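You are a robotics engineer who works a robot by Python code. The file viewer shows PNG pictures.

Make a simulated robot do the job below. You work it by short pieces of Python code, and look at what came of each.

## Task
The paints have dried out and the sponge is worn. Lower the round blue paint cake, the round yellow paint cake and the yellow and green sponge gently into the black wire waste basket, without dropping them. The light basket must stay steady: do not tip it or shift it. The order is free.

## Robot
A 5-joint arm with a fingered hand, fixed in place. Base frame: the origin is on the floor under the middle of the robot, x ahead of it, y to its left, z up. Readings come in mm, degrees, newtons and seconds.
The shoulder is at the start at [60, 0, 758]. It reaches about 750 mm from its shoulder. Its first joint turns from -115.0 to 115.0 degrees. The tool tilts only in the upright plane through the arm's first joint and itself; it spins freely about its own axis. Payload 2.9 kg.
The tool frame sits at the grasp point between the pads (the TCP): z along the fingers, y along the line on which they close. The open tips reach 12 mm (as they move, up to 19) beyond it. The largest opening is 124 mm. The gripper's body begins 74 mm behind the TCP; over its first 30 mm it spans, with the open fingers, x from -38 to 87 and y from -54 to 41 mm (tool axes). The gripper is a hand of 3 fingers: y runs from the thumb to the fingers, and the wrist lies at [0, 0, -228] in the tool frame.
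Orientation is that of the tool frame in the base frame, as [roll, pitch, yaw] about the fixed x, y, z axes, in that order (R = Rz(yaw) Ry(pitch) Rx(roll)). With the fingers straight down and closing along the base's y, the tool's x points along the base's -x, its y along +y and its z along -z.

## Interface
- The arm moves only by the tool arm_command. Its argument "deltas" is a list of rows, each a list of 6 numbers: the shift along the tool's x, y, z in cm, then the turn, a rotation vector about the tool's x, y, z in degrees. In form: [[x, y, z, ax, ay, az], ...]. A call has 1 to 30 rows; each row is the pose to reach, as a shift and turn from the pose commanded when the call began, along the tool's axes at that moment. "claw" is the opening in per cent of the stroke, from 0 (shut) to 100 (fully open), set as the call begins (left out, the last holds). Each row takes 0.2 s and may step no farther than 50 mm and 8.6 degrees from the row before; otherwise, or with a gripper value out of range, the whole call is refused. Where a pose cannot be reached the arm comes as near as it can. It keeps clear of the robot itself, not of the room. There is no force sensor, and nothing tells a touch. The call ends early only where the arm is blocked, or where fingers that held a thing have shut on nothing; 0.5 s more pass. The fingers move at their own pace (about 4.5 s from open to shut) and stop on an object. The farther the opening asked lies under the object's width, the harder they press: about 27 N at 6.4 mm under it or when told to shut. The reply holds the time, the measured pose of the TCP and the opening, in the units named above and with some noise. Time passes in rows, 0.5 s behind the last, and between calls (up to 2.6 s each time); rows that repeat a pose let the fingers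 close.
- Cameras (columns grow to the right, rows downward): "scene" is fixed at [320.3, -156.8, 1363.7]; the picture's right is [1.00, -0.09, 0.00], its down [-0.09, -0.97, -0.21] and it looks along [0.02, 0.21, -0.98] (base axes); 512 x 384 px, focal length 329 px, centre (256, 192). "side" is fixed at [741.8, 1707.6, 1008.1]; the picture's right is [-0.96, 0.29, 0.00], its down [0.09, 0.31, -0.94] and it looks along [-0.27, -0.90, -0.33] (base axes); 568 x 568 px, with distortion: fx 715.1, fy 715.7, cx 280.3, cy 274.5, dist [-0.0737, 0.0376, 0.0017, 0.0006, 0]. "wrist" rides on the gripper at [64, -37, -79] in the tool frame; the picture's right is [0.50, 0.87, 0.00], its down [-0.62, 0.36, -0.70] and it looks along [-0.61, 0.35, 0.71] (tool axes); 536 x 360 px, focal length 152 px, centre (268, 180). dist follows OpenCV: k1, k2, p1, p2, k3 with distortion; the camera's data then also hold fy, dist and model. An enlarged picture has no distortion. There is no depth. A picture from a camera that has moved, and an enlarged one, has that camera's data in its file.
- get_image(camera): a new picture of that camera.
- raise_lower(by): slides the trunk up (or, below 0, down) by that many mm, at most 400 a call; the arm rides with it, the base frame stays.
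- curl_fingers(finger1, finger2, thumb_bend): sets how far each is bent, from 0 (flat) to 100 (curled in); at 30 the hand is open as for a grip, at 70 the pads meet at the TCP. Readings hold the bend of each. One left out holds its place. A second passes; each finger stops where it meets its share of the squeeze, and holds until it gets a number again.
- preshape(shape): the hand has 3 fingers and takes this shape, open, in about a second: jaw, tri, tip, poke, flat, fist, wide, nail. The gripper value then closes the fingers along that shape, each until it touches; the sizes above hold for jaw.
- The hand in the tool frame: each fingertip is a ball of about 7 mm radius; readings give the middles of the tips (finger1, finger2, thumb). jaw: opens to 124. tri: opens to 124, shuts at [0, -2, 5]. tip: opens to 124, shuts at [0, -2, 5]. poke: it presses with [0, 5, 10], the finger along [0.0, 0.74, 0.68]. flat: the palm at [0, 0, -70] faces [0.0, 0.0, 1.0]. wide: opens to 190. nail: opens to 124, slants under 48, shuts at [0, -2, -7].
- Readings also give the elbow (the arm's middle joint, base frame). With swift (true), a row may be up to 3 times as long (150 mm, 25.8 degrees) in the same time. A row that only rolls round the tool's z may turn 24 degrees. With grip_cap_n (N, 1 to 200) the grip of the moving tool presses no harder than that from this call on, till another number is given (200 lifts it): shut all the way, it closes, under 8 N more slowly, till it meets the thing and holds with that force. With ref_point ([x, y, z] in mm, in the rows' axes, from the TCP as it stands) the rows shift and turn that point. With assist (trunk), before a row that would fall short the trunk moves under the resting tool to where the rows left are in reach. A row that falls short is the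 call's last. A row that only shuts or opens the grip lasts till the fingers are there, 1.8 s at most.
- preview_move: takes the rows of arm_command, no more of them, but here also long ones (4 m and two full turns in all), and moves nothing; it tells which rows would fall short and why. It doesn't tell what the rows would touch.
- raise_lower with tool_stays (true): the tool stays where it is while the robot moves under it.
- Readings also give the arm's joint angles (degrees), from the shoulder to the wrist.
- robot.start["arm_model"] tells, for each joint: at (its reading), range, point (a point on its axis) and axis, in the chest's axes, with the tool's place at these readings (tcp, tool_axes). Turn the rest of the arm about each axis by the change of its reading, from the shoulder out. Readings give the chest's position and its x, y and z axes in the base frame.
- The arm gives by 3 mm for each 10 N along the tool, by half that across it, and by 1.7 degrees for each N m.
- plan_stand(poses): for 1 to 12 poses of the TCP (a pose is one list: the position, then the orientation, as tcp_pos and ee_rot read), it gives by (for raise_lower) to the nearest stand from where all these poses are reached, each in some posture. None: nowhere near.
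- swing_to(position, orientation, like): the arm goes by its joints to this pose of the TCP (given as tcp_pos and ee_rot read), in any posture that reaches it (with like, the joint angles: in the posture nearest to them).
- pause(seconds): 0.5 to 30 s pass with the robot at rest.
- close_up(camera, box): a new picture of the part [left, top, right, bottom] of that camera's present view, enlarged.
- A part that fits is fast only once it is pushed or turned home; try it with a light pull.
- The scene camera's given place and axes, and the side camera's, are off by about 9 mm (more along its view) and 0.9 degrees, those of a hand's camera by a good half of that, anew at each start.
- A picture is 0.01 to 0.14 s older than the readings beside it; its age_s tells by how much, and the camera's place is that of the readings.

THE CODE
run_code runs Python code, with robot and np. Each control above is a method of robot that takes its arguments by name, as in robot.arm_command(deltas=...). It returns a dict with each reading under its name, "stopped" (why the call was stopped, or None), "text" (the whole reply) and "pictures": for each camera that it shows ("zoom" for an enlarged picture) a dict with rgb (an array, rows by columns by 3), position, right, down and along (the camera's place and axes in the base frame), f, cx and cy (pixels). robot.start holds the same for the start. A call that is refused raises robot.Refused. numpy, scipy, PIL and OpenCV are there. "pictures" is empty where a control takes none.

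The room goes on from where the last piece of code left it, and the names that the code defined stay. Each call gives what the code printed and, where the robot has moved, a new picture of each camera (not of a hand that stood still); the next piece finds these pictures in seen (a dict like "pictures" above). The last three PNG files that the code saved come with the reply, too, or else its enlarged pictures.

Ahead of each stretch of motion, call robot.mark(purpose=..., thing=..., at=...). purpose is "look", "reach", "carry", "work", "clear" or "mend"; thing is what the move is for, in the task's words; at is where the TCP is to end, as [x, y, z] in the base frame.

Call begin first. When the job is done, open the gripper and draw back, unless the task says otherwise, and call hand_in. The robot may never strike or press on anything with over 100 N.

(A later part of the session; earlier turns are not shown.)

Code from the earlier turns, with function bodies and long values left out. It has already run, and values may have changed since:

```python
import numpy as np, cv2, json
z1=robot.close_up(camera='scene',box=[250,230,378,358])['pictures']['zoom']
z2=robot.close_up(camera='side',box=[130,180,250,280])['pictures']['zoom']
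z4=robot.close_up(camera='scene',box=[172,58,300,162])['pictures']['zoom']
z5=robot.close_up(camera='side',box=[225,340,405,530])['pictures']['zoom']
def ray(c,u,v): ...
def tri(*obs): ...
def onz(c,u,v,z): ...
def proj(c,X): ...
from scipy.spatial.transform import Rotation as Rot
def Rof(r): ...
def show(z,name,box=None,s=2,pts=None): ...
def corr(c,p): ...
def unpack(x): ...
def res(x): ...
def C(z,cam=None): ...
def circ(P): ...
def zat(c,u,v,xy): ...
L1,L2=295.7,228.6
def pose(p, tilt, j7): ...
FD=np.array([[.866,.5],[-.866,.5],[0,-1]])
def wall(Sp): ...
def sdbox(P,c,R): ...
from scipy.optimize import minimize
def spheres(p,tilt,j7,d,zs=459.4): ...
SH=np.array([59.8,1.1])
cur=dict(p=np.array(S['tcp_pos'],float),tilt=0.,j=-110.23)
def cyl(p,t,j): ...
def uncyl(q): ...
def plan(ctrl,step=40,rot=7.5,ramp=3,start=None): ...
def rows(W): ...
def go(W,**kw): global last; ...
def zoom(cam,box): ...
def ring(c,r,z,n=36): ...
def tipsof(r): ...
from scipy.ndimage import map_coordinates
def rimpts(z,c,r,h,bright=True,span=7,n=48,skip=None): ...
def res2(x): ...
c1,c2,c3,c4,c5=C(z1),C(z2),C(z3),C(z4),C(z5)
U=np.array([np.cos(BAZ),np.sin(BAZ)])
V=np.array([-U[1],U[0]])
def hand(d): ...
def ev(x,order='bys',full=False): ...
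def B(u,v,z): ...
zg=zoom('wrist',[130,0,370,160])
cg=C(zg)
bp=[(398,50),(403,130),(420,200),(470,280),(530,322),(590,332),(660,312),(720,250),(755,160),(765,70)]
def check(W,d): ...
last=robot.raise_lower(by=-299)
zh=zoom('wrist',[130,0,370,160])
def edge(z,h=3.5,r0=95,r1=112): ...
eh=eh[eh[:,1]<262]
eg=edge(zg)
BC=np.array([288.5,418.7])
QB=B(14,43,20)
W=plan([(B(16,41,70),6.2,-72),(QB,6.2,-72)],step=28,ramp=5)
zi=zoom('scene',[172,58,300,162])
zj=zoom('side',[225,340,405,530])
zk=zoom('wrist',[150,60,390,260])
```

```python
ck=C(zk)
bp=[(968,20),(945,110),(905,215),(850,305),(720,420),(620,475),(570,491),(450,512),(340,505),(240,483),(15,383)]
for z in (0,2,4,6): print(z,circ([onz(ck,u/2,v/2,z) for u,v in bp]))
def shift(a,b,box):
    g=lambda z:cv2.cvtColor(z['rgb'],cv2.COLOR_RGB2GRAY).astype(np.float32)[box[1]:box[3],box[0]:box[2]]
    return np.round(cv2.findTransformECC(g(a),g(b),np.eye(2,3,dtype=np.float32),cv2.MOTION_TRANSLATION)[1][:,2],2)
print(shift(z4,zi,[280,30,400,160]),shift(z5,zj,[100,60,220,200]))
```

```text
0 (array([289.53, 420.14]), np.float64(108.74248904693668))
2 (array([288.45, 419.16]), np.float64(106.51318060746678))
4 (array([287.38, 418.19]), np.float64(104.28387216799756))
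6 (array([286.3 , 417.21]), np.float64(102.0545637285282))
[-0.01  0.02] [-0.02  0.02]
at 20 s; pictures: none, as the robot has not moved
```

```python
def hand(d):
    s=[]
    for f in FD:
        s+=[[*(f*d),5,8],[*(f*np.interp(d,[33,50,69],[43.5,56,64])),-9,8.5],[*(f*np.interp(d,[33,50,69],[50,56,56])),-37,9.5]]
    s+=[[73,-42,-92,17],[70,-40,-118,5],[0,0,-85,42]]
    return np.array(s)
def wall(Sp):
    rho=np.linalg.norm(Sp[:,:2]-BC,axis=1);z=Sp[:,2]
    a=np.array([104,0.]);b=np.array([120,291.]);q=np.c_[rho,z]-a;t=np.clip(q@(b-a)/((b-a)@(b-a)),0,1)
    dist=np.linalg.norm(q-np.outer(t,b-a),axis=1)
    dist=np.minimum(dist,np.hypot(rho-124.5,z-286)-5.5)
    sg=np.where((z<291)&(rho>104+16*z/291),-1,1)
    return dist*sg-Sp[:,3]
def spheres(p,tilt,j7,d,zs=461.5):
    R=pose(p,tilt,j7);h=hand(d);H=np.c_[p+h[:,:3]@R.T,h[:,3]]
    w=p-228*R[:,2];az=np.arctan2(p[1]-SH[1],p[0]-SH[0]);e=np.array([np.cos(az),np.sin(az),0]);l=np.array([-e[1],e[0],0]);up=np.array([0,0,1.])
    r=(w[:2]-SH)@e[:2];D=np.hypot(r,zs-w[2])
    a=np.arctan2(zs-w[2],r)+np.arccos(np.clip((D*D+L2*L2-L1*L1)/(2*D*L2),-1,1))+np.radians(8.3)
    ax=-e*np.cos(a)+up*np.sin(a);nd=-e*np.sin(a)-up*np.cos(a)
    t=np.arange(40,170,6.);oc=np.interp(t,[40,61,102,139,167],[27,33,33,41,42]);ob=np.interp(t,[40,61,102,139,174],[16,21,26,30,35])
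    F=[np.array([[*(w+l*k),35] for k in (-20,10)])]
    for k,o in ((-25,ob),(22,ob),(0,ob+3),(-25,oc)):
        F.append(np.c_[w+np.outer(t,ax)+np.outer(o-5,nd)+l*k,np.full(len(t),5)])
    return H,np.vstack(F),D
def ev(x,order='bys',full=False):
    out={};done=[];Pp={}
    for n in order:
        i='bys'.index(n);u,v,t,j=x[4*i:4*i+4];p=np.r_[BC+u*U+v*V,21 if i<2 else 26];Pp[n]=p
        H,F,D=spheres(p,t,j,41 if i<2 else 50)
        if n!='b' or full: out[n+'hand']=wall(H).min();out[n+'arm']=wall(F).min();out[n+'reach']=(524-D)*2
        if i<2:
            body=np.array([[*p[:2],5,29]]);sd=lambda Q,p=p:np.linalg.norm(Q-p[:2],axis=1)-29
        else:
            R=pose(p,0,j);c=(p+9*R[:,1])[:2]
            body=np.array([[*(c+R[:2,:2]@[a*26,b*41]),5,6] for a in np.linspace(-1,1,7) for b in np.linspace(-1,1,11)]);sd=lambda Q,c=c,R=R:sdbox(Q,c,R)
        out[n+'w']=wall(body).min()
        for m,f in done:
            out[n+m+'f']=2.5*(f(H[[0,3,6],:2])-8).min();out[n+m]=2.5*(f(body[:,:2])-body[:,3]).min()
        done.append((n,sd))
    if full: return {k:round(float(v),1) for k,v in out.items()},Pp
    v=np.array(list(out.values()))
    return np.log(np.exp(-v/1.5).sum())*1.5+0.02*(x[6]**2+x[10]**2)
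xb=[14,43,6.2,-72]
for order in ('bys','bsy'):
  for s in ([-42,21,-4,-148,-15,-42,-3,-16],[-42,10,-2,72,-3,-44,0,-32]):
    r=minimize(lambda y:ev(np.r_[xb,y],order),s,method='Nelder-Mead',options=dict(maxfev=1500))
    o=ev(np.r_[xb,r.x],order,True)[0]
    print(order,round(r.fun,1),r.x.round(1),sorted(o.items(),key=lambda k:k[1])[:10])
```

```text
bys -6.2 [ -45.1   22.    -3.9 -149.2  -18.9  -41.5   -1.6  -10.7] [('sarm', 7.5), ('shand', 9.2), ('sbf', 9.6), ('yhand', 10.4), ('barm', 11.1), ('yb', 11.7), ('sy', 12.4), ('sw', 12.9), ('bhand', 13.8), ('yarm', 18.7)]
bys -5.9 [-47.5  12.2  -1.2  76.5  -7.3 -42.1  -0.  -33.6] [('sarm', 7.0), ('shand', 8.3), ('sbf', 8.7), ('yhand', 10.1), ('barm', 11.1), ('syf', 11.7), ('sb', 11.8), ('yarm', 13.6), ('bhand', 13.8), ('sw', 14.7)]
bsy -6.0 [ -45.4   22.    -4.5 -151.8  -19.2  -41.5   -1.7  -10.8] [('sarm', 7.5), ('shand', 9.2), ('yhand', 9.3), ('sbf', 9.9), ('barm', 11.1), ('ysf', 12.0), ('ys', 12.2), ('sw', 12.6), ('yb', 12.6), ('bhand', 13.8)]
bsy -5.4 [-45.8  12.   -1.7  69.8  -7.  -43.5   0.  -30.9] [('sarm', 6.3), ('shand', 8.6), ('sbf', 8.6), ('yhand', 9.0), ('ysf', 10.1), ('barm', 11.1), ('ybf', 11.5), ('bhand', 13.8), ('sw', 13.8), ('ys', 14.5)]
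at 20 s; pictures: none, as the robot has not moved
```

```python
robot.mark(purpose='clear',thing='round blue paint cake',at=B(16,38,330).tolist())
go([(QB,6.2,-72)],claw=58)
PY=np.array([373.3,-289.8,466.2])
def A(az,r,z): return uncyl([np.radians(az),r,z,0,0])[0]
W=plan([(B(18,40,120),6,-72),(B(16,36,280),6,-72),(B(0,25,470),4,-80),(A(5,405,535),1,-115),(A(-35,415,530),0,-145),(PY+[0,0,48],0,-149)],step=47,ramp=3)
print(len(W));check(W,43)
print(robot.preview_move(deltas=rows(W))['text'])
```

```text
1 rows; cmd {'p': array([257.56, 451.68,  20.  ]), 'tilt': 6.2, 'j': -72} 
 t: 21.1
tcp_pos: [258.5, 450.3, 20.0]
ee_rot: [178.1, 6.1, -132.0]
finger_gap: 71.9
shape: jaw
bend: [47.0, 47.0, 47.0]
fingertips: [[37.0, 21.0, 5.2], [-36.8, 21.4, 5.3], [0.3, -43.6, 5.3]]
joint angles: [-66.3, 97.9, 0.0, 38.1, 0.0, 37.5, -71.9]
elbow: [174.6, 262.0, 390.1]
joints allow a turn about the tool's z of: [240.0, -100.0]
trunk travel left (down, up): [0.0, 990.0]
chest position: [0.3, 1.6, 461.5]
chest axes: [[1.0, 0.0, 0.0], [0.0, 1.0, -0.003], [0.0, 0.003, 1.0]] 
stopped None
30
[258.07 451.91  31.31] 6.2 -72 hand 13.6 arm 20.2 D 510.3
[259.04 452.28  53.94] 6.1 -72 hand 14.7 arm 33.4 D 502.5
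[260.36 452.66  87.9 ] 6.1 -72 hand 16.5 arm 39.1 D 492.4
[261.86 452.76 133.18] 6.0 -72 hand 19.3 arm 64.4 D 481.7
[263.   452.32 178.47] 6.0 -72 hand 22.4 arm 100.4 D 474.4
[263.77 451.2  223.75] 6.0 -72 hand 26.2 arm 140.8 D 470.5
[264.43 449.03 269.  ] 5.8 -73 hand 30.3 arm 183.2 D 470.6
[265.02 445.9  314.2 ] 5.5 -74 hand 45.5 arm 226.6 D 474.5
[265.55 441.94 359.33] 5.2 -75 hand 74.8 arm 270.6 D 482.4
[271.1  434.18 403.17] 4.7 -78 hand 114.0 arm 315.0 D 493.1
[293.9  414.68 436.64] 4.2 -81 hand 148.8 arm 343.2 D 501.3
[322.87 388.36 459.25] 3.8 -84 hand 157.9 arm 355.9 D 506.0
[352.09 357.71 475.27] 3.4 -88 hand 170.8 arm 367.3 D 508.5
[379.41 323.62 487.16] 3.1 -91 hand 180.8 arm 379.5 D 509.3
[403.85 286.59 496.24] 2.8 -94 hand 193.0 arm 392.2 D 509.0
[424.77 247.03 503.24] 2.5 -98 hand 211.4 arm 404.1 D 507.7
[441.94 205.56 509.32] 2.2 -101 hand 235.2 arm 417.2 D 506.3
[455.31 162.66 514.97] 1.9 -105 hand 262.1 arm 431.1 D 505.3
[464.79 118.66 520.09] 1.6 -109 hand 292.0 arm 445.7 D 504.5
[470.36  73.94 524.57] 1.4 -113 hand 323.6 arm 460.9 D 504.1
[472.06  28.83 528.25] 1.1 -117 hand 356.2 arm 476.6 D 503.9
[470.02 -16.34 530.95] 0.9 -121 hand 389.1 arm 492.6 D 504.2
[464.44 -61.26 532.46] 0.7 -125 hand 422.1 arm 508.8 D 504.8
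[ 455.67 -105.7   532.49] 0.5 -130 hand 454.7 arm 524.9 D 505.9
[ 443.29 -149.25  531.28] 0.3 -135 hand 486.7 arm 541.2 D 507.2
[ 426.9  -191.41  529.05] 0.2 -139 hand 517.9 arm 557.8 D 508.4
[ 407.05 -231.95  525.32] 0.1 -144 hand 548.2 arm 574.3 D 509.7
[ 390.43 -261.26  520.96] 0.0 -146 hand 570.2 arm 586.4 D 510.6
[ 378.96 -280.35  516.84] 0.0 -148 hand 584.6 arm 594.2 D 511.2
[ 373.3 -289.8  514.2] 0.0 -149 hand 591.8 arm 597.9 D 511.6
every row is in reach
fingertips at the last pose, as now bent (base frame): [[332.0, -280.0, 510.0], [403.0, -260.0, 510.0], [386.0, -331.0, 510.0]]
at 21 s; pictures: scene, wrist, side
```

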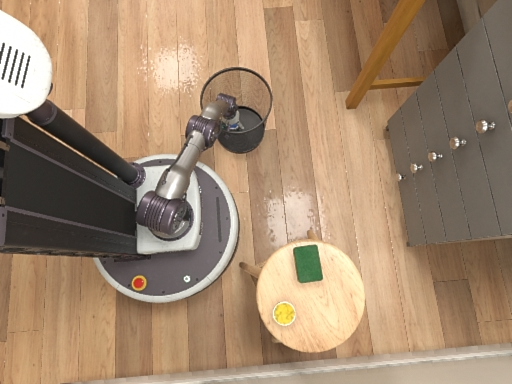

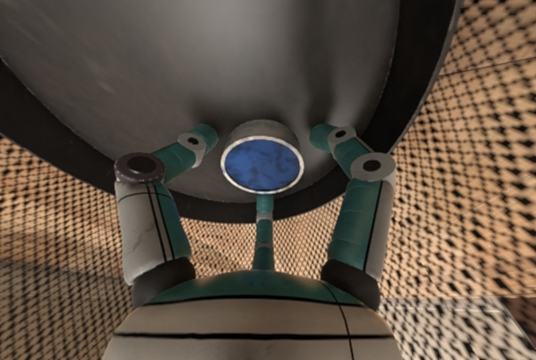

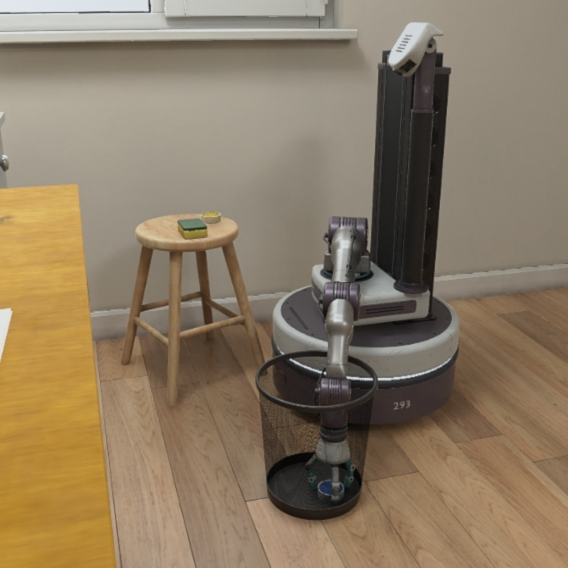

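```python
robot.mark(purpose='reach',thing='round yellow paint cake',at=PY.tolist())
go(W)
zb=zoom('wrist',[150,40,390,240]);zi=zoom('scene',[172,58,300,162]);za=zoom('side',[160,150,260,250])
rp=rimpts(zb,PY,27.8,468.4,span=6)
print(circ([onz(C(zb),*p,468.4) for p in rp]),shift(z4,zi,[280,30,400,160]))
rb=rimpts(zi,QB,27.8,22,span=6);print(circ([onz(C(zi),*p,22) for p in rb]))
show(zb,'a.png',None,2,np.vstack([proj(C(zb),ring(PY,27.8,468.4))]));show(zi,'b.png',None,1);show(za,'c.png',None,1)
```

```text
30 rows; cmd {'p': array([ 373.3, -289.8,  514.2]), 'tilt': np.float64(0.0), 'j': np.float64(-149.0)} 
 t: 28.1
tcp_pos: [373.4, -288.9, 516.5]
ee_rot: [-180.0, -0.1, -163.7]
finger_gap: 72.1
shape: jaw
bend: [47.0, 46.0, 47.0]
fingertips: [[37.0, 21.0, 5.2], [-36.8, 22.2, 5.5], [0.3, -43.6, 5.3]]
joint angles: [42.7, 39.5, 0.0, 38.6, 0.0, 101.9, -149.1]
elbow: [215.4, -143.3, 665.1]
joints allow a turn about the tool's z of: [320.0, -20.0]
trunk travel left (down, up): [0.0, 990.0]
chest position: [0.2, -0.0, 458.0]
chest axes: [[1.0, 0.0, -0.0004], [0.0, 1.0, 0.0001], [0.0004, -0.0001, 1.0]] 
stopped None
(array([ 374.94, -289.81]), np.float64(27.092778991505906)) [-0.01  0.01]
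(array([262.34, 451.97]), np.float64(27.891764168682442))
at 28 s; pictures: scene, wrist, side, a.png, b.png, c.png
```

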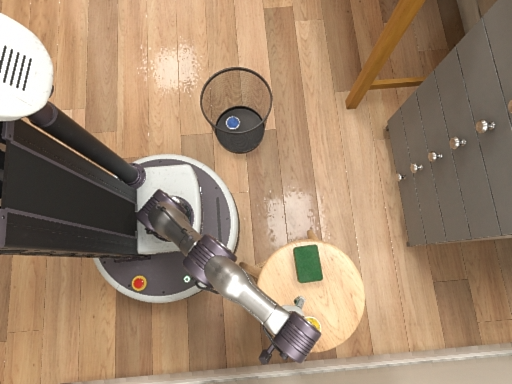

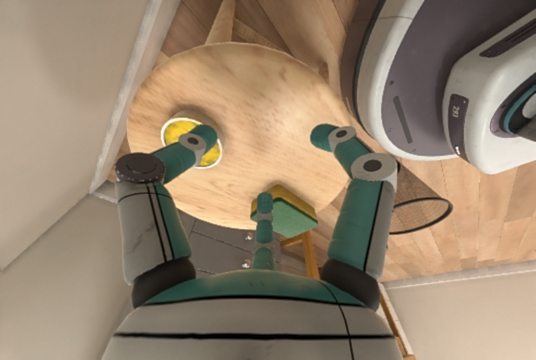

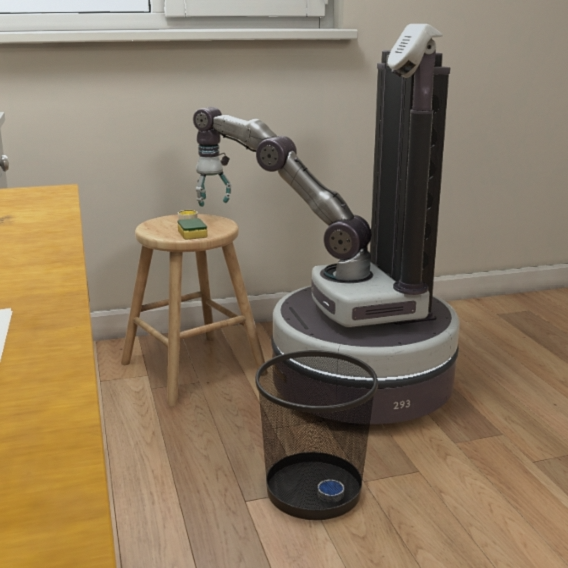

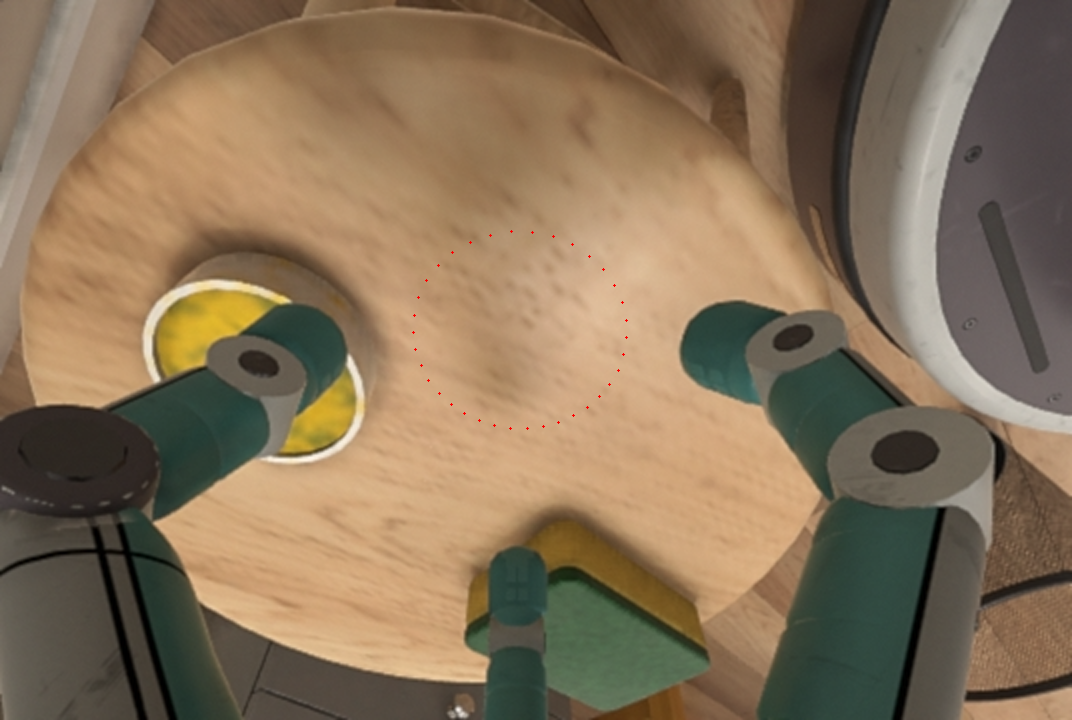

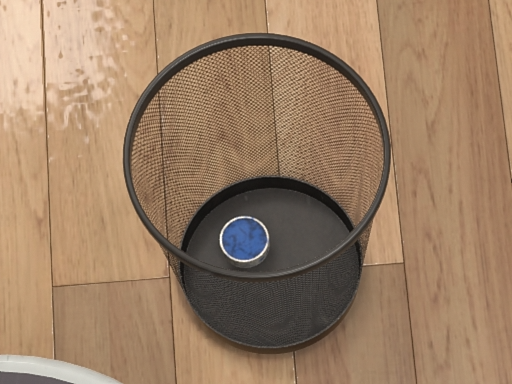

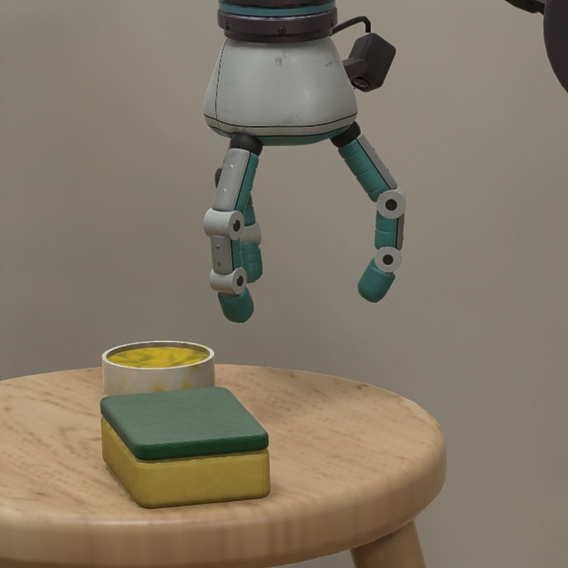

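```python
cb=C(zb)
rp=[(147,340),(165,298),(215,284),(270,291),(353,375),(360,410),(345,443),(305,459),(270,457),(152,370)]
yc,yr=circ([onz(cb,u/2,v/2,468.4) for u,v in rp]);print(yc,yr)
zs2=zoom('side',[130,180,250,280]);zs1=zoom('scene',[250,230,378,358])
print('side ray',zat(C(za),158.5,354,yc))
print('sponge',shift(z1,zs1,[180,30,300,170]),shift(z2,zs2,[225,260,375,335]),'stool',shift(z2,zs2,[20,330,500,450]))
show(zs2,'a.png',None,2,proj(C(zs2),ring(yc,28.5,468.4)));show(zs1,'b.png',None,2,proj(C(zs1),ring(yc,28.5,468.4)))
print(cyl(np.r_[yc,466],0,0))
```

```text
[ 434.72 -331.45] 28.062948816207882
side ray [ 434.81 -331.46  468.76]
sponge [-0.18  0.12] [ 0.13 -0.01] stool [-0.    0.17]
[ -0.73 501.15 466.     0.     0.  ]
at 28 s; pictures: a.png, b.png
```

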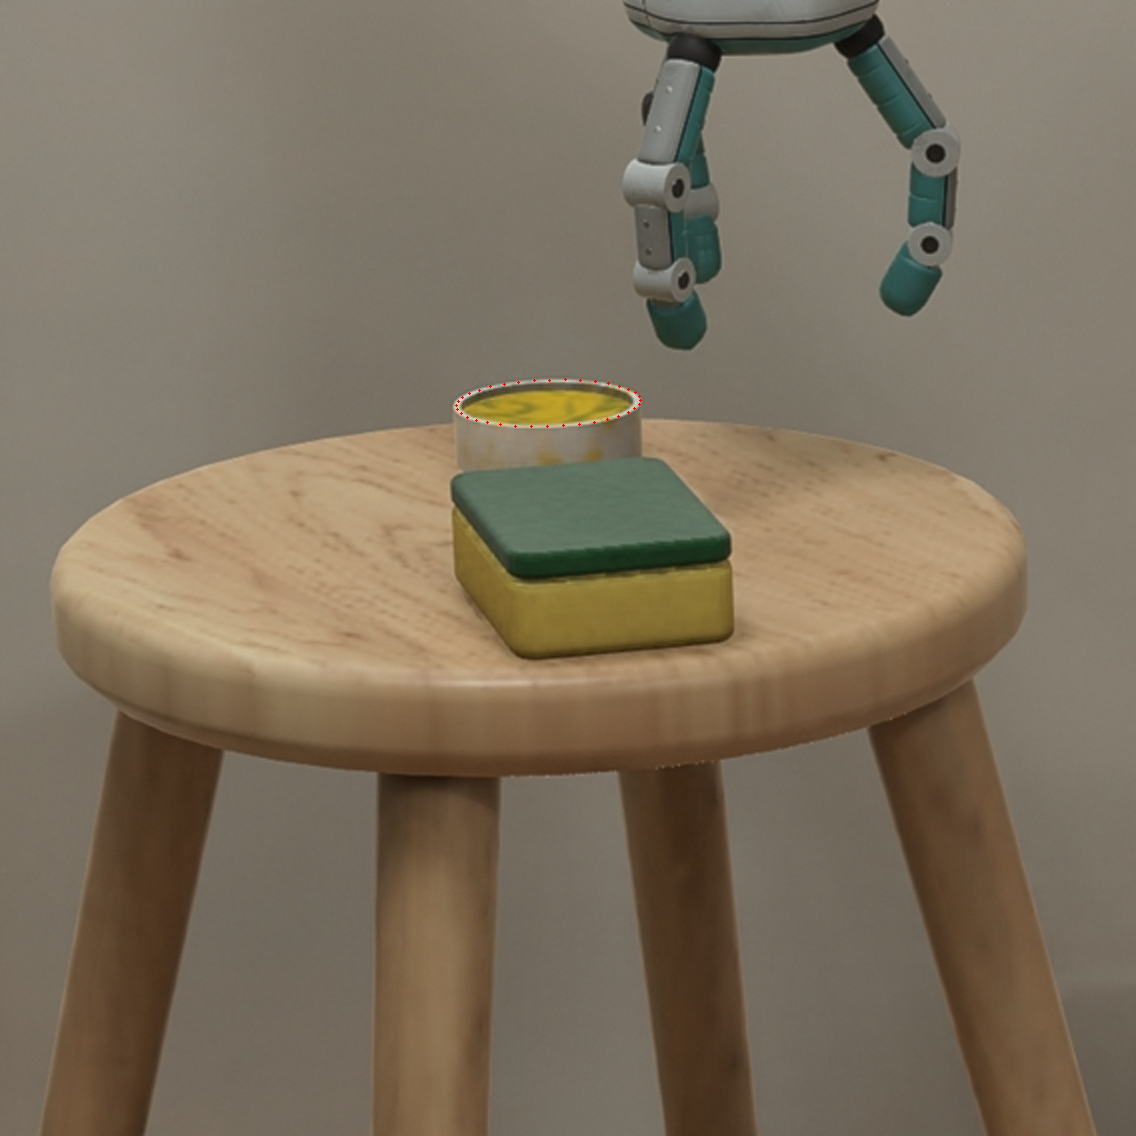

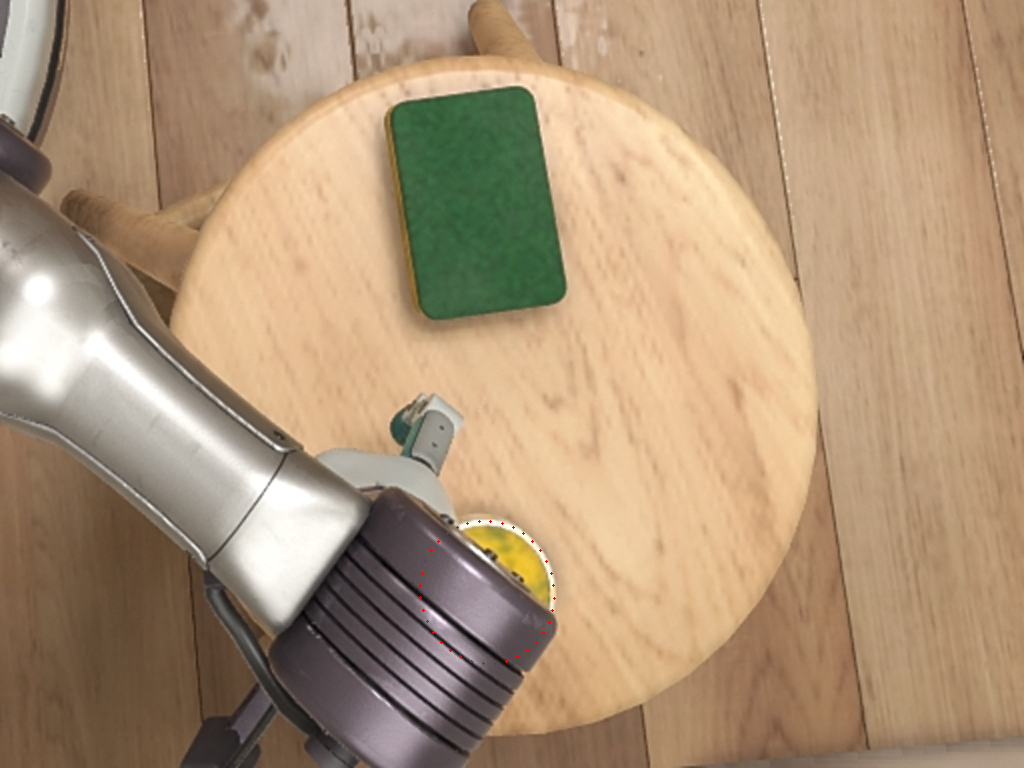

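```python
PY=np.array([434.3,-331.2,466.0])
def pl(p,t,j): return [*map(float,p),*map(float,Rot.from_matrix(pose(p,t,j)).as_euler('xyz',degrees=True))]
print(robot.plan_stand(poses=[pl(PY,-2,-149),pl(PY+[0,0,55],-1,-149)])['text'])
robot.mark(purpose='reach',thing='round yellow paint cake',at=PY.tolist())
last=robot.raise_lower(by=190,tool_stays=True);print(last['text'])
```

```text
by: None
t: 31.5
tcp_pos: [372.7, -290.0, 514.5]
ee_rot: [-180.0, -0.1, -163.7]
finger_gap: 72.1
shape: jaw
bend: [47.0, 46.0, 47.0]
fingertips: [[37.0, 21.0, 5.2], [-36.8, 22.2, 5.5], [0.3, -43.6, 5.3]]
joint angles: [42.8, 42.1, 0.0, 82.6, 0.0, 55.3, -149.1]
elbow: [221.1, -148.2, 842.7]
trunk travel left (down, up): [-190.0, 800.0]
chest position: [0.2, -0.2, 648.6]
chest axes: [[1.0, 0.0, -0.0005], [0.0, 1.0, 0.0001], [0.0005, -0.0001, 1.0]]
at 31 s; pictures: scene, wrist, side
```

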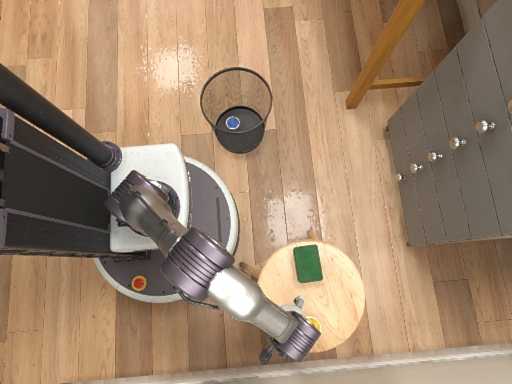

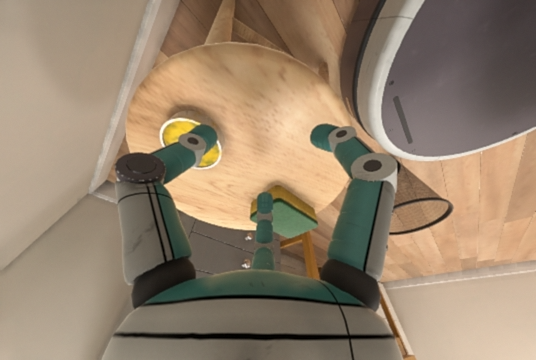

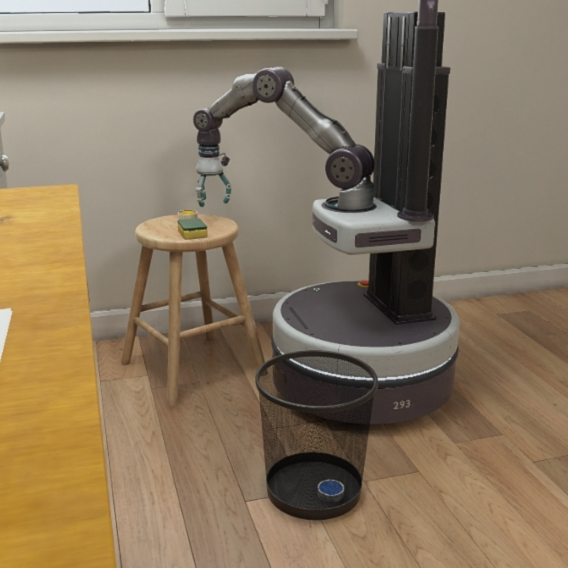

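```python
W=plan([(PY+[0,0,50],-1.5,-149),(PY+[0,0,28],-2,-149)],step=25,ramp=2)
t=robot.preview_move(deltas=rows(W+[(PY,-2,-149)]))['text'];print(t)
if 'every row' in t:
    go(W,claw=66)
    zb=zoom('wrist',[150,40,390,240])
    rp=rimpts(zb,PY,27.8,468.4,span=6)
    print(len(rp),circ([onz(C(zb),*p,468.4) for p in rp]))
    show(zb,'a.png',None,2,np.vstack([proj(C(zb),ring(PY,27.8,468.4))]))
```

```text
every row is in reach
fingertips at the last pose, as now bent (base frame): [[392.0, -322.0, 463.0], [463.0, -299.0, 462.0], [447.0, -372.0, 461.0]]
6 rows; cmd {'p': array([ 434.3, -331.2,  494. ]), 'tilt': np.float64(-2.0), 'j': np.float64(-149.0)} 
 t: 33.0
tcp_pos: [435.5, -330.3, 495.1]
ee_rot: [178.3, -1.0, -162.6]
finger_gap: 80.6
shape: jaw
bend: [44.0, 44.0, 45.0]
fingertips: [[40.5, 22.8, 5.4], [-40.3, 23.6, 4.6], [0.0, -46.9, 5.1]]
joint angles: [41.4, 64.9, 0.0, 38.4, 0.0, 78.6, -148.8]
elbow: [270.0, -183.8, 744.7]
joints allow a turn about the tool's z of: [320.0, -20.0]
trunk travel left (down, up): [-190.0, 800.0]
chest position: [0.4, -0.3, 648.5]
chest axes: [[1.0, 0.0, -0.0008], [0.0, 1.0, 0.0004], [0.0008, -0.0004, 1.0]] 
stopped None
48 (array([ 434.48, -330.84]), np.float64(27.854140634988575))
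at 33 s; pictures: scene, wrist, side, a.png
```

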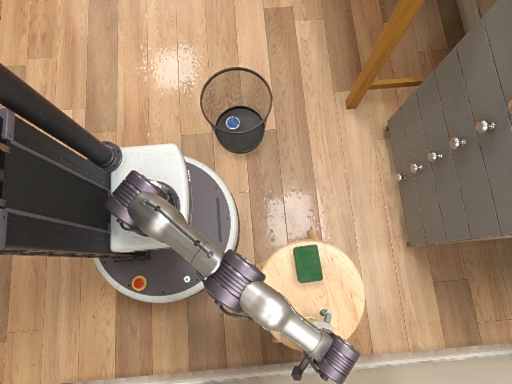

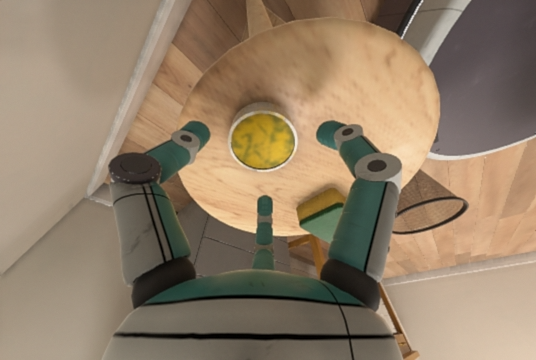

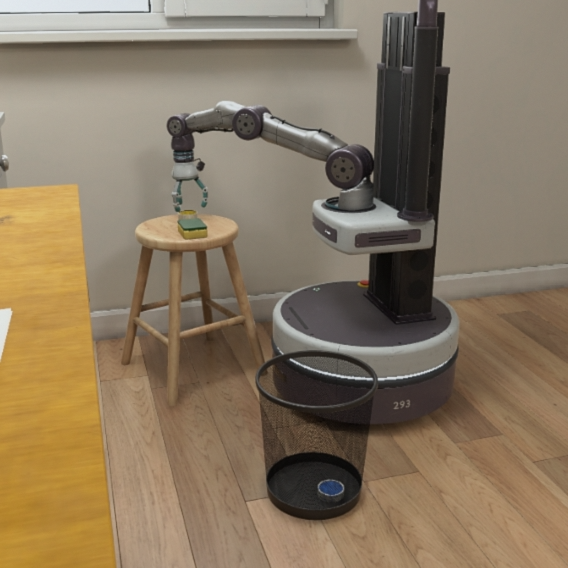

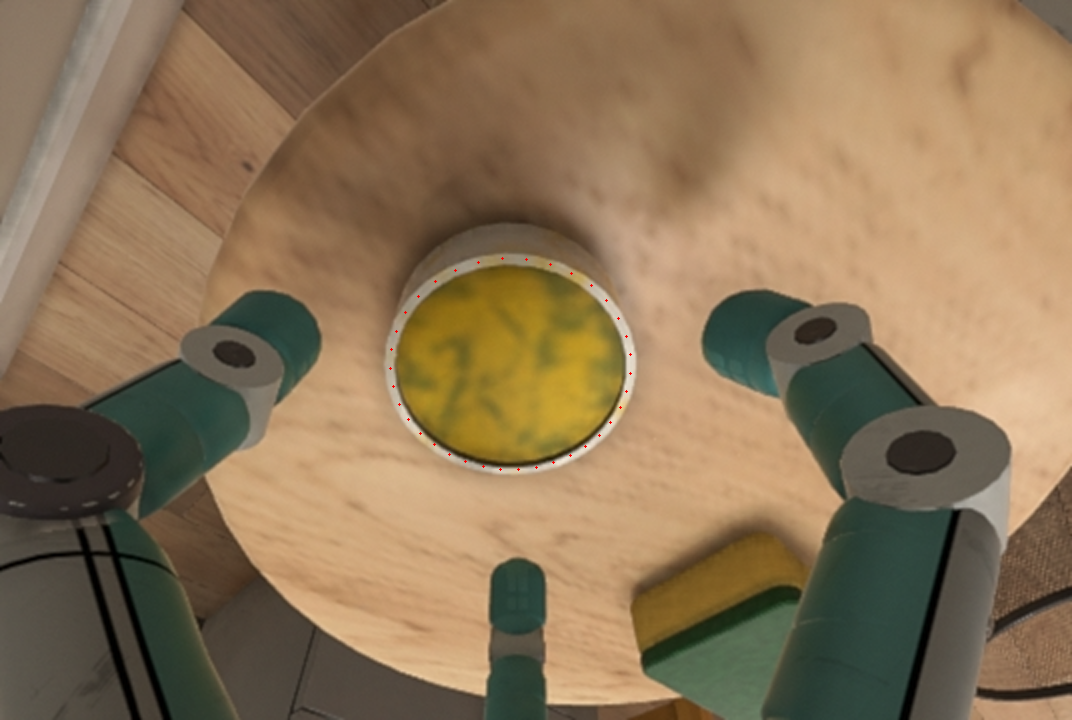

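```python
PY=np.array([434.2,-331.2,465.5])
go(plan([(PY,-2,-149)],step=18,ramp=2))
go([(PY,-2,-149)],claw=0,grip_cap_n=10)
zc=zoom('wrist',[150,60,390,260]);print(tipsof(last))
```

```text
4 rows; cmd {'p': array([ 434.2, -331.2,  465.5]), 'tilt': np.float64(-2.0), 'j': np.float64(-149.0)} 
 t: 34.3
tcp_pos: [434.4, -330.8, 465.9]
ee_rot: [178.3, -1.0, -162.6]
finger_gap: 80.6
shape: jaw
bend: [44.0, 44.0, 45.0]
fingertips: [[40.5, 22.8, 5.4], [-40.3, 23.6, 4.6], [0.0, -46.9, 5.1]]
joint angles: [41.5, 66.2, 0.0, 42.9, 0.0, 72.8, -148.9]
elbow: [271.1, -185.5, 736.3]
joints allow a turn about the tool's z of: [320.0, -20.0]
trunk travel left (down, up): [-190.0, 800.0]
chest position: [0.4, -0.3, 648.5]
chest axes: [[1.0, 0.0, -0.0008], [0.0, 1.0, 0.0003], [0.0008, -0.0003, 1.0]] 
stopped None
1 rows; cmd {'p': array([ 434.2, -331.2,  465.5]), 'tilt': -2, 'j': -149} 
 t: 35.9
tcp_pos: [434.8, -330.9, 466.1]
ee_rot: [178.4, -1.0, -162.6]
finger_gap: 51.6
shape: jaw
bend: [53.0, 53.0, 54.0]
fingertips: [[28.7, 16.6, 5.0], [-29.1, 16.6, 5.4], [0.2, -30.7, 5.1]]
joint angles: [41.5, 66.2, 0.0, 42.7, 0.0, 72.9, -148.9]
elbow: [271.1, -185.5, 736.3]
joints allow a turn about the tool's z of: [320.0, -20.0]
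trunk travel left (down, up): [-190.0, 800.0]
chest position: [0.4, -0.3, 648.5]
chest axes: [[1.0, 0.0, -0.0008], [0.0, 1.0, 0.0004], [0.0008, -0.0004, 1.0]] 
stopped None
[[ 402.34 -323.54  462.07]
 [ 457.47 -306.25  460.66]
 [ 443.64 -360.14  460.15]]
at 36 s; pictures: scene, wrist, side, 066_zoom.png
```

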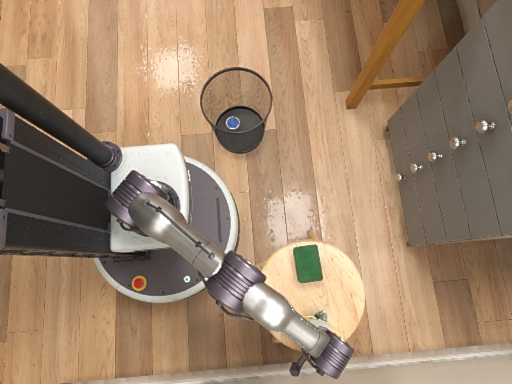

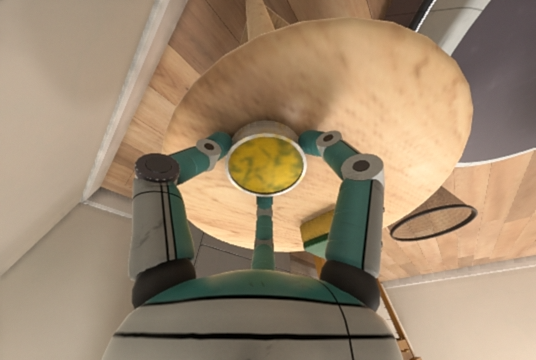

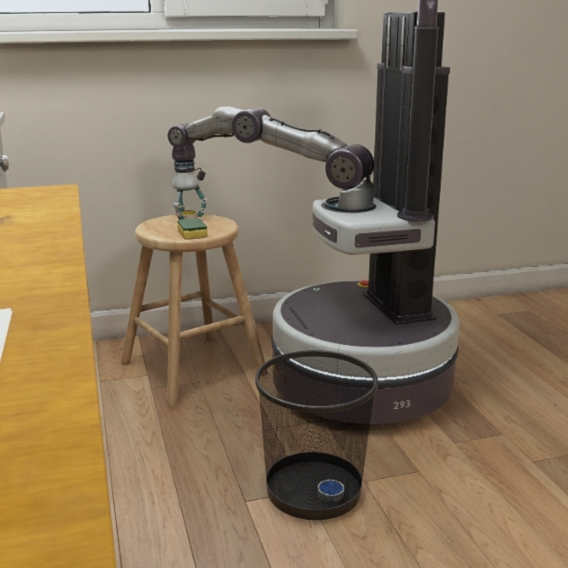

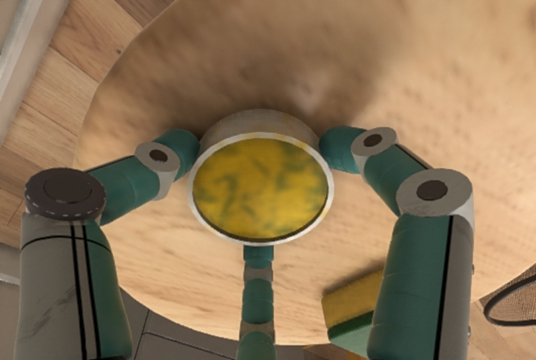

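```python
QY=B(-46,22,19.7)
robot.mark(purpose='carry',thing='round yellow paint cake',at=QY.tolist())
W=plan([(A(-41.6,495,550),-2,-149),(A(-15,450,550),-2,-149),(A(45,440,450),-2,-149),(B(-32,22,370),-2.5,-149)],step=40,ramp=3)
check(W,34)
t=robot.preview_move(deltas=rows(W))['text'];print(t)
if 'every row' in t:
    go(W)
    zi=zoom('scene',[172,58,300,162]);zj=zoom('side',[225,340,405,530])
    print(shift(z4,zi,[330,60,400,200]),shift(z5,zj,[100,60,220,200]))
    check([(B(-32,22,z),-2.5,-149) for z in (300,250,200,180)],34)
```

```text
[ 433.92 -330.4   475.4 ] -2.0 -149 hand 630.7 arm 607.9 D 562.4
[ 434.91 -326.2   494.77] -2.0 -149 hand 633.0 arm 614.7 D 569.2
[ 440.9  -312.1   520.09] -2.0 -149 hand 629.7 arm 618.9 D 577.3
[ 454.51 -281.52  540.88] -2.0 -149 hand 612.1 arm 611.6 D 581.3
[ 468.54 -245.32  548.96] -2.0 -149 hand 585.6 arm 594.9 D 578.7
[ 480.41 -207.41  549.76] -2.0 -149 hand 555.2 arm 573.8 D 572.6
[ 490.76 -169.08  547.52] -2.0 -149 hand 523.7 arm 551.8 D 566.3
[ 499.19 -130.43  543.62] -2.0 -149 hand 491.6 arm 529.4 D 560.2
[505.25 -91.46 538.54] -2.0 -149 hand 459.0 arm 507.0 D 554.3
[508.67 -52.3  532.58] -2.0 -149 hand 426.0 arm 484.8 D 548.6
[509.28 -13.11 525.94] -2.0 -149 hand 392.6 arm 462.8 D 543.0
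[506.97  25.93 518.73] -2.0 -149 hand 359.0 arm 441.4 D 537.6
[501.68  64.58 511.07] -2.0 -149 hand 325.5 arm 420.7 D 532.4
[493.4  102.62 503.02] -2.0 -149 hand 292.4 arm 400.9 D 527.3
[482.1  139.79 494.56] -2.0 -149 hand 260.0 arm 395.8 D 522.3
[467.79 175.74 485.44] -2.0 -149 hand 228.8 arm 392.1 D 517.2
[450.6  210.2  475.57] -2.0 -149 hand 199.4 arm 386.3 D 512.0
[430.72 242.93 464.89] -2.1 -149 hand 173.2 arm 376.7 D 506.8
[408.38 273.72 453.33] -2.1 -149 hand 151.5 arm 358.4 D 501.5
[383.81 302.36 440.82] -2.1 -149 hand 136.5 arm 342.5 D 496.2
[357.3  328.69 427.25] -2.2 -149 hand 121.7 arm 328.7 D 491.0
[329.14 352.6  412.54] -2.3 -149 hand 110.5 arm 315.1 D 485.9
[299.68 373.98 396.58] -2.3 -149 hand 101.6 arm 304.1 D 481.1
[276.93 388.34 383.7 ] -2.4 -149 hand 96.3 arm 297.0 D 477.7
[261.54 397.11 374.66] -2.5 -149 hand 91.1 arm 288.5 D 475.6
[253.8  401.26 370.  ] -2.5 -149 hand 84.1 arm 282.2 D 474.6
every row is in reach
fingertips at the last pose, as now bent (base frame): [[255.0, 368.0, 367.0], [223.0, 416.0, 366.0], [279.0, 418.0, 365.0]]
26 rows; cmd {'p': array([253.8 , 401.26, 370.  ]), 'tilt': np.float64(-2.5), 'j': np.float64(-149.0)} 
 t: 41.6
tcp_pos: [253.0, 401.7, 370.3]
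ee_rot: [177.9, -1.4, -56.9]
finger_gap: 51.9
shape: jaw
bend: [53.0, 53.0, 54.0]
fingertips: [[28.7, 16.6, 5.0], [-29.1, 16.6, 5.4], [0.2, -30.7, 5.1]]
joint angles: [-64.4, 64.5, 0.0, 73.5, 0.0, 44.5, -148.7]
elbow: [179.4, 251.0, 743.4]
joints allow a turn about the tool's z of: [320.0, -20.0]
trunk travel left (down, up): [-190.0, 800.0]
chest position: [-0.4, 2.6, 647.6]
chest axes: [[1.0, 0.0, -0.0001], [0.0, 1.0, -0.003], [0.0001, 0.003, 1.0]] 
stopped None
[-0.01 -0.01] [-0.02  0.03]
[253.8  401.26 300.  ] -2.5 -149 hand 40.8 arm 215.1 D 459.5
[253.8  401.26 250.  ] -2.5 -149 hand 30.3 arm 168.4 D 454.9
[253.8  401.26 200.  ] -2.5 -149 hand 28.3 arm 123.7 D 455.9
[253.8  401.26 180.  ] -2.5 -149 hand 27.2 arm 106.8 D 457.8
at 42 s; pictures: scene, wrist, side, 070_zoom.png, 071_zoom.png
```

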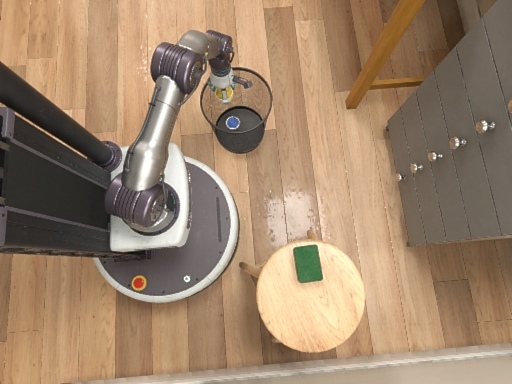

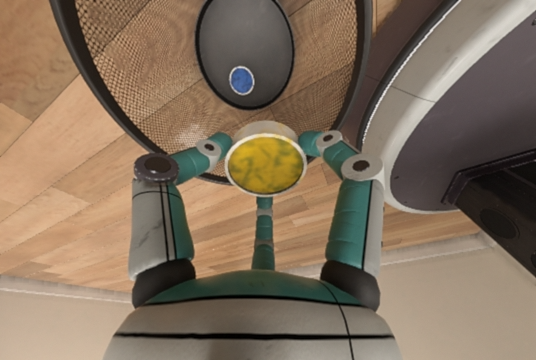

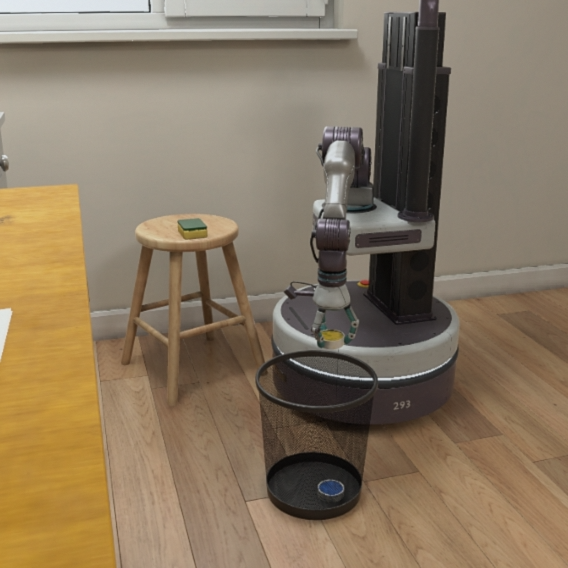

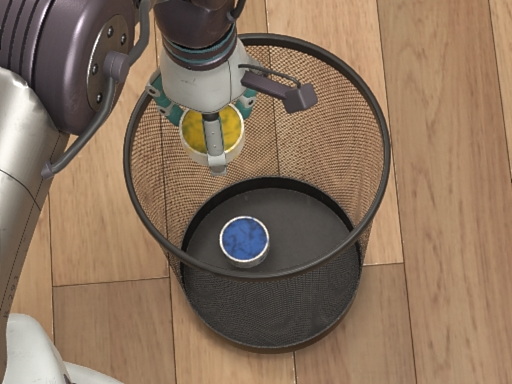

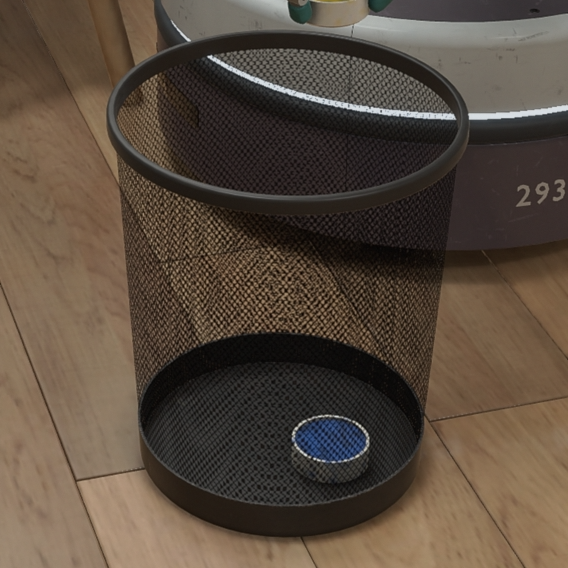

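```python
last=robot.raise_lower(by=-190);print(last['text'])
cur['p']=cur['p']+[0,0,-190]
zh=zoom('wrist',[130,0,370,160])
eh=edge(zh);print(len(eh),circ([onz(C(zh),*p,3.5) for p in eh]))
rb=rimpts(zh,QB,27.8,22,span=7);bc_,_=circ([onz(C(zh),*p,22) for p in rb]);print(bc_,_,np.linalg.norm(bc_-QY[:2]))
show(zh,'a.png',None,2,np.vstack([eh,rb,proj(C(zh),ring(QY,29,22))]))
W=plan([(B(-44,22,80),-3,-149),(QY,-3,-149)],step=28,ramp=5)
check(W,41)
print(robot.preview_move(deltas=rows(W))['text'])
H=spheres(QY,-3,-149,41)[0];print(np.linalg.norm(H[[0,3,6],:2]-bc_,axis=1)-37)
```

```text
t: 44.5
tcp_pos: [252.1, 401.5, 181.4]
ee_rot: [177.9, -1.4, -56.9]
finger_gap: 52.0
shape: jaw
bend: [53.0, 53.0, 54.0]
fingertips: [[28.7, 16.6, 5.0], [-29.1, 16.6, 5.4], [0.2, -30.7, 5.1]]
joint angles: [-64.3, 64.4, 0.0, 73.7, 0.0, 44.3, -148.8]
elbow: [182.2, 248.9, 556.9]
trunk travel left (down, up): [0.0, 990.0]
chest position: [0.2, 2.1, 459.1]
chest axes: [[1.0, 0.0, -0.0001], [0.0, 1.0, -0.003], [0.0001, 0.003, 1.0]]
51 (array([288.03, 418.08]), np.float64(104.42304679143058))
[258.57 450.79] 27.981436637115728 62.865706424161125
[253.55 400.79 175.56] -2.5 -149 hand 24.4 arm 103.0 D 457.9
[253.04 399.88 166.68] -2.6 -149 hand 23.5 arm 95.6 D 458.3
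[252.31 398.54 153.35] -2.6 -149 hand 22.2 arm 84.8 D 459.2
[251.37 396.84 135.58] -2.7 -149 hand 20.4 arm 71.2 D 461.0
[250.27 394.84 113.34] -2.8 -149 hand 18.1 arm 56.5 D 464.4
[249.09 392.68  86.62] -2.9 -149 hand 15.5 arm 43.7 D 470.0
[248.24 391.13  64.34] -2.9 -149 hand 13.4 arm 38.3 D 476.1
[247.67 390.1   46.5 ] -3.0 -149 hand 11.5 arm 32.9 D 481.7
[247.32 389.47  33.1 ] -3.0 -149 hand 10.0 arm 25.1 D 486.5
[247.14 389.13  24.17] -3.0 -149 hand 9.1 arm 19.7 D 489.9
[247.06 388.99  19.7 ] -3.0 -149 hand 8.7 arm 16.9 D 491.7
every row is in reach
fingertips at the last pose, as now bent (base frame): [[248.0, 355.0, 17.0], [216.0, 404.0, 15.0], [272.0, 406.0, 14.0]]
[66.35 28.    8.63]
at 45 s; pictures: scene, wrist, side, a.png
```

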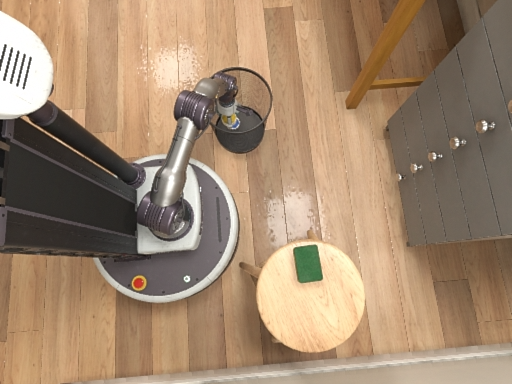

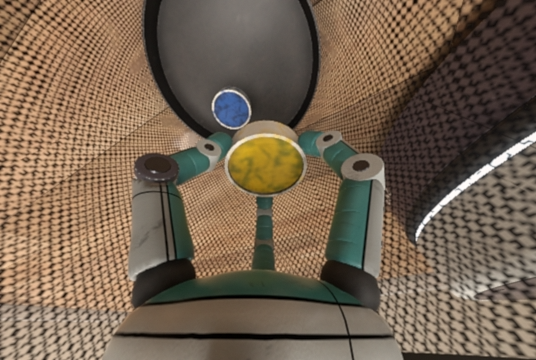

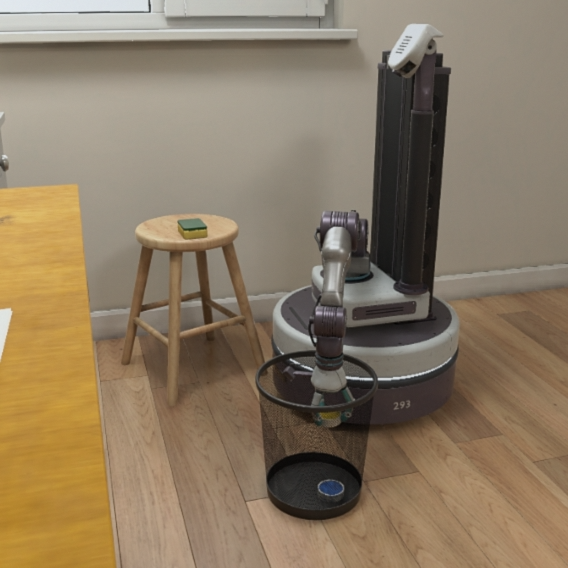

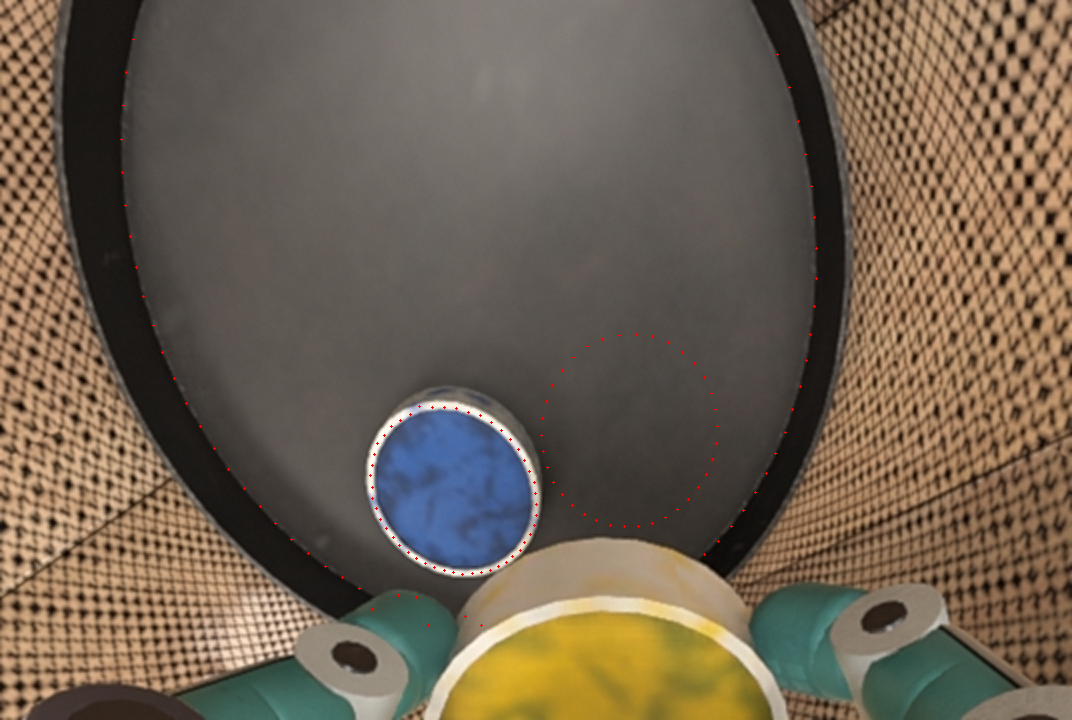

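```python
QY=B(-45.5,21.5,19.2)
go(plan([(B(-44,21.5,80),-3,-149),(QY,-3,-149)],step=28,ramp=5))
zi=zoom('scene',[172,58,300,162]);zj=zoom('side',[225,340,405,530]);zk=zoom('wrist',[150,60,390,260])
print(shift(z4,zi,[330,60,400,200]),shift(z5,zj,[100,60,220,200]))
```

```text
11 rows; cmd {'p': array([247.74, 389.19,  19.2 ]), 'tilt': np.float64(-3.0), 'j': np.float64(-149.0)} 
 t: 47.4
tcp_pos: [246.5, 389.5, 20.4]
ee_rot: [177.4, -1.5, -56.9]
finger_gap: 52.8
shape: jaw
bend: [53.0, 53.0, 53.0]
fingertips: [[28.7, 16.6, 5.0], [-29.1, 16.6, 5.4], [-0.6, -30.8, 4.4]]
joint angles: [-64.4, 90.9, 0.0, 56.4, 0.0, 35.6, -148.6]
elbow: [185.4, 265.4, 421.0]
joints allow a turn about the tool's z of: [320.0, -20.0]
trunk travel left (down, up): [0.0, 990.0]
chest position: [0.2, 2.0, 459.1]
chest axes: [[1.0, 0.0, 0.0], [0.0, 1.0, -0.0028], [0.0, 0.0028, 1.0]] 
stopped None
[-0.02  0.  ] [-0.01  0.  ]
at 47 s; pictures: scene, wrist, side, 078_zoom.png, 079_zoom.png, 080_zoom.png
```

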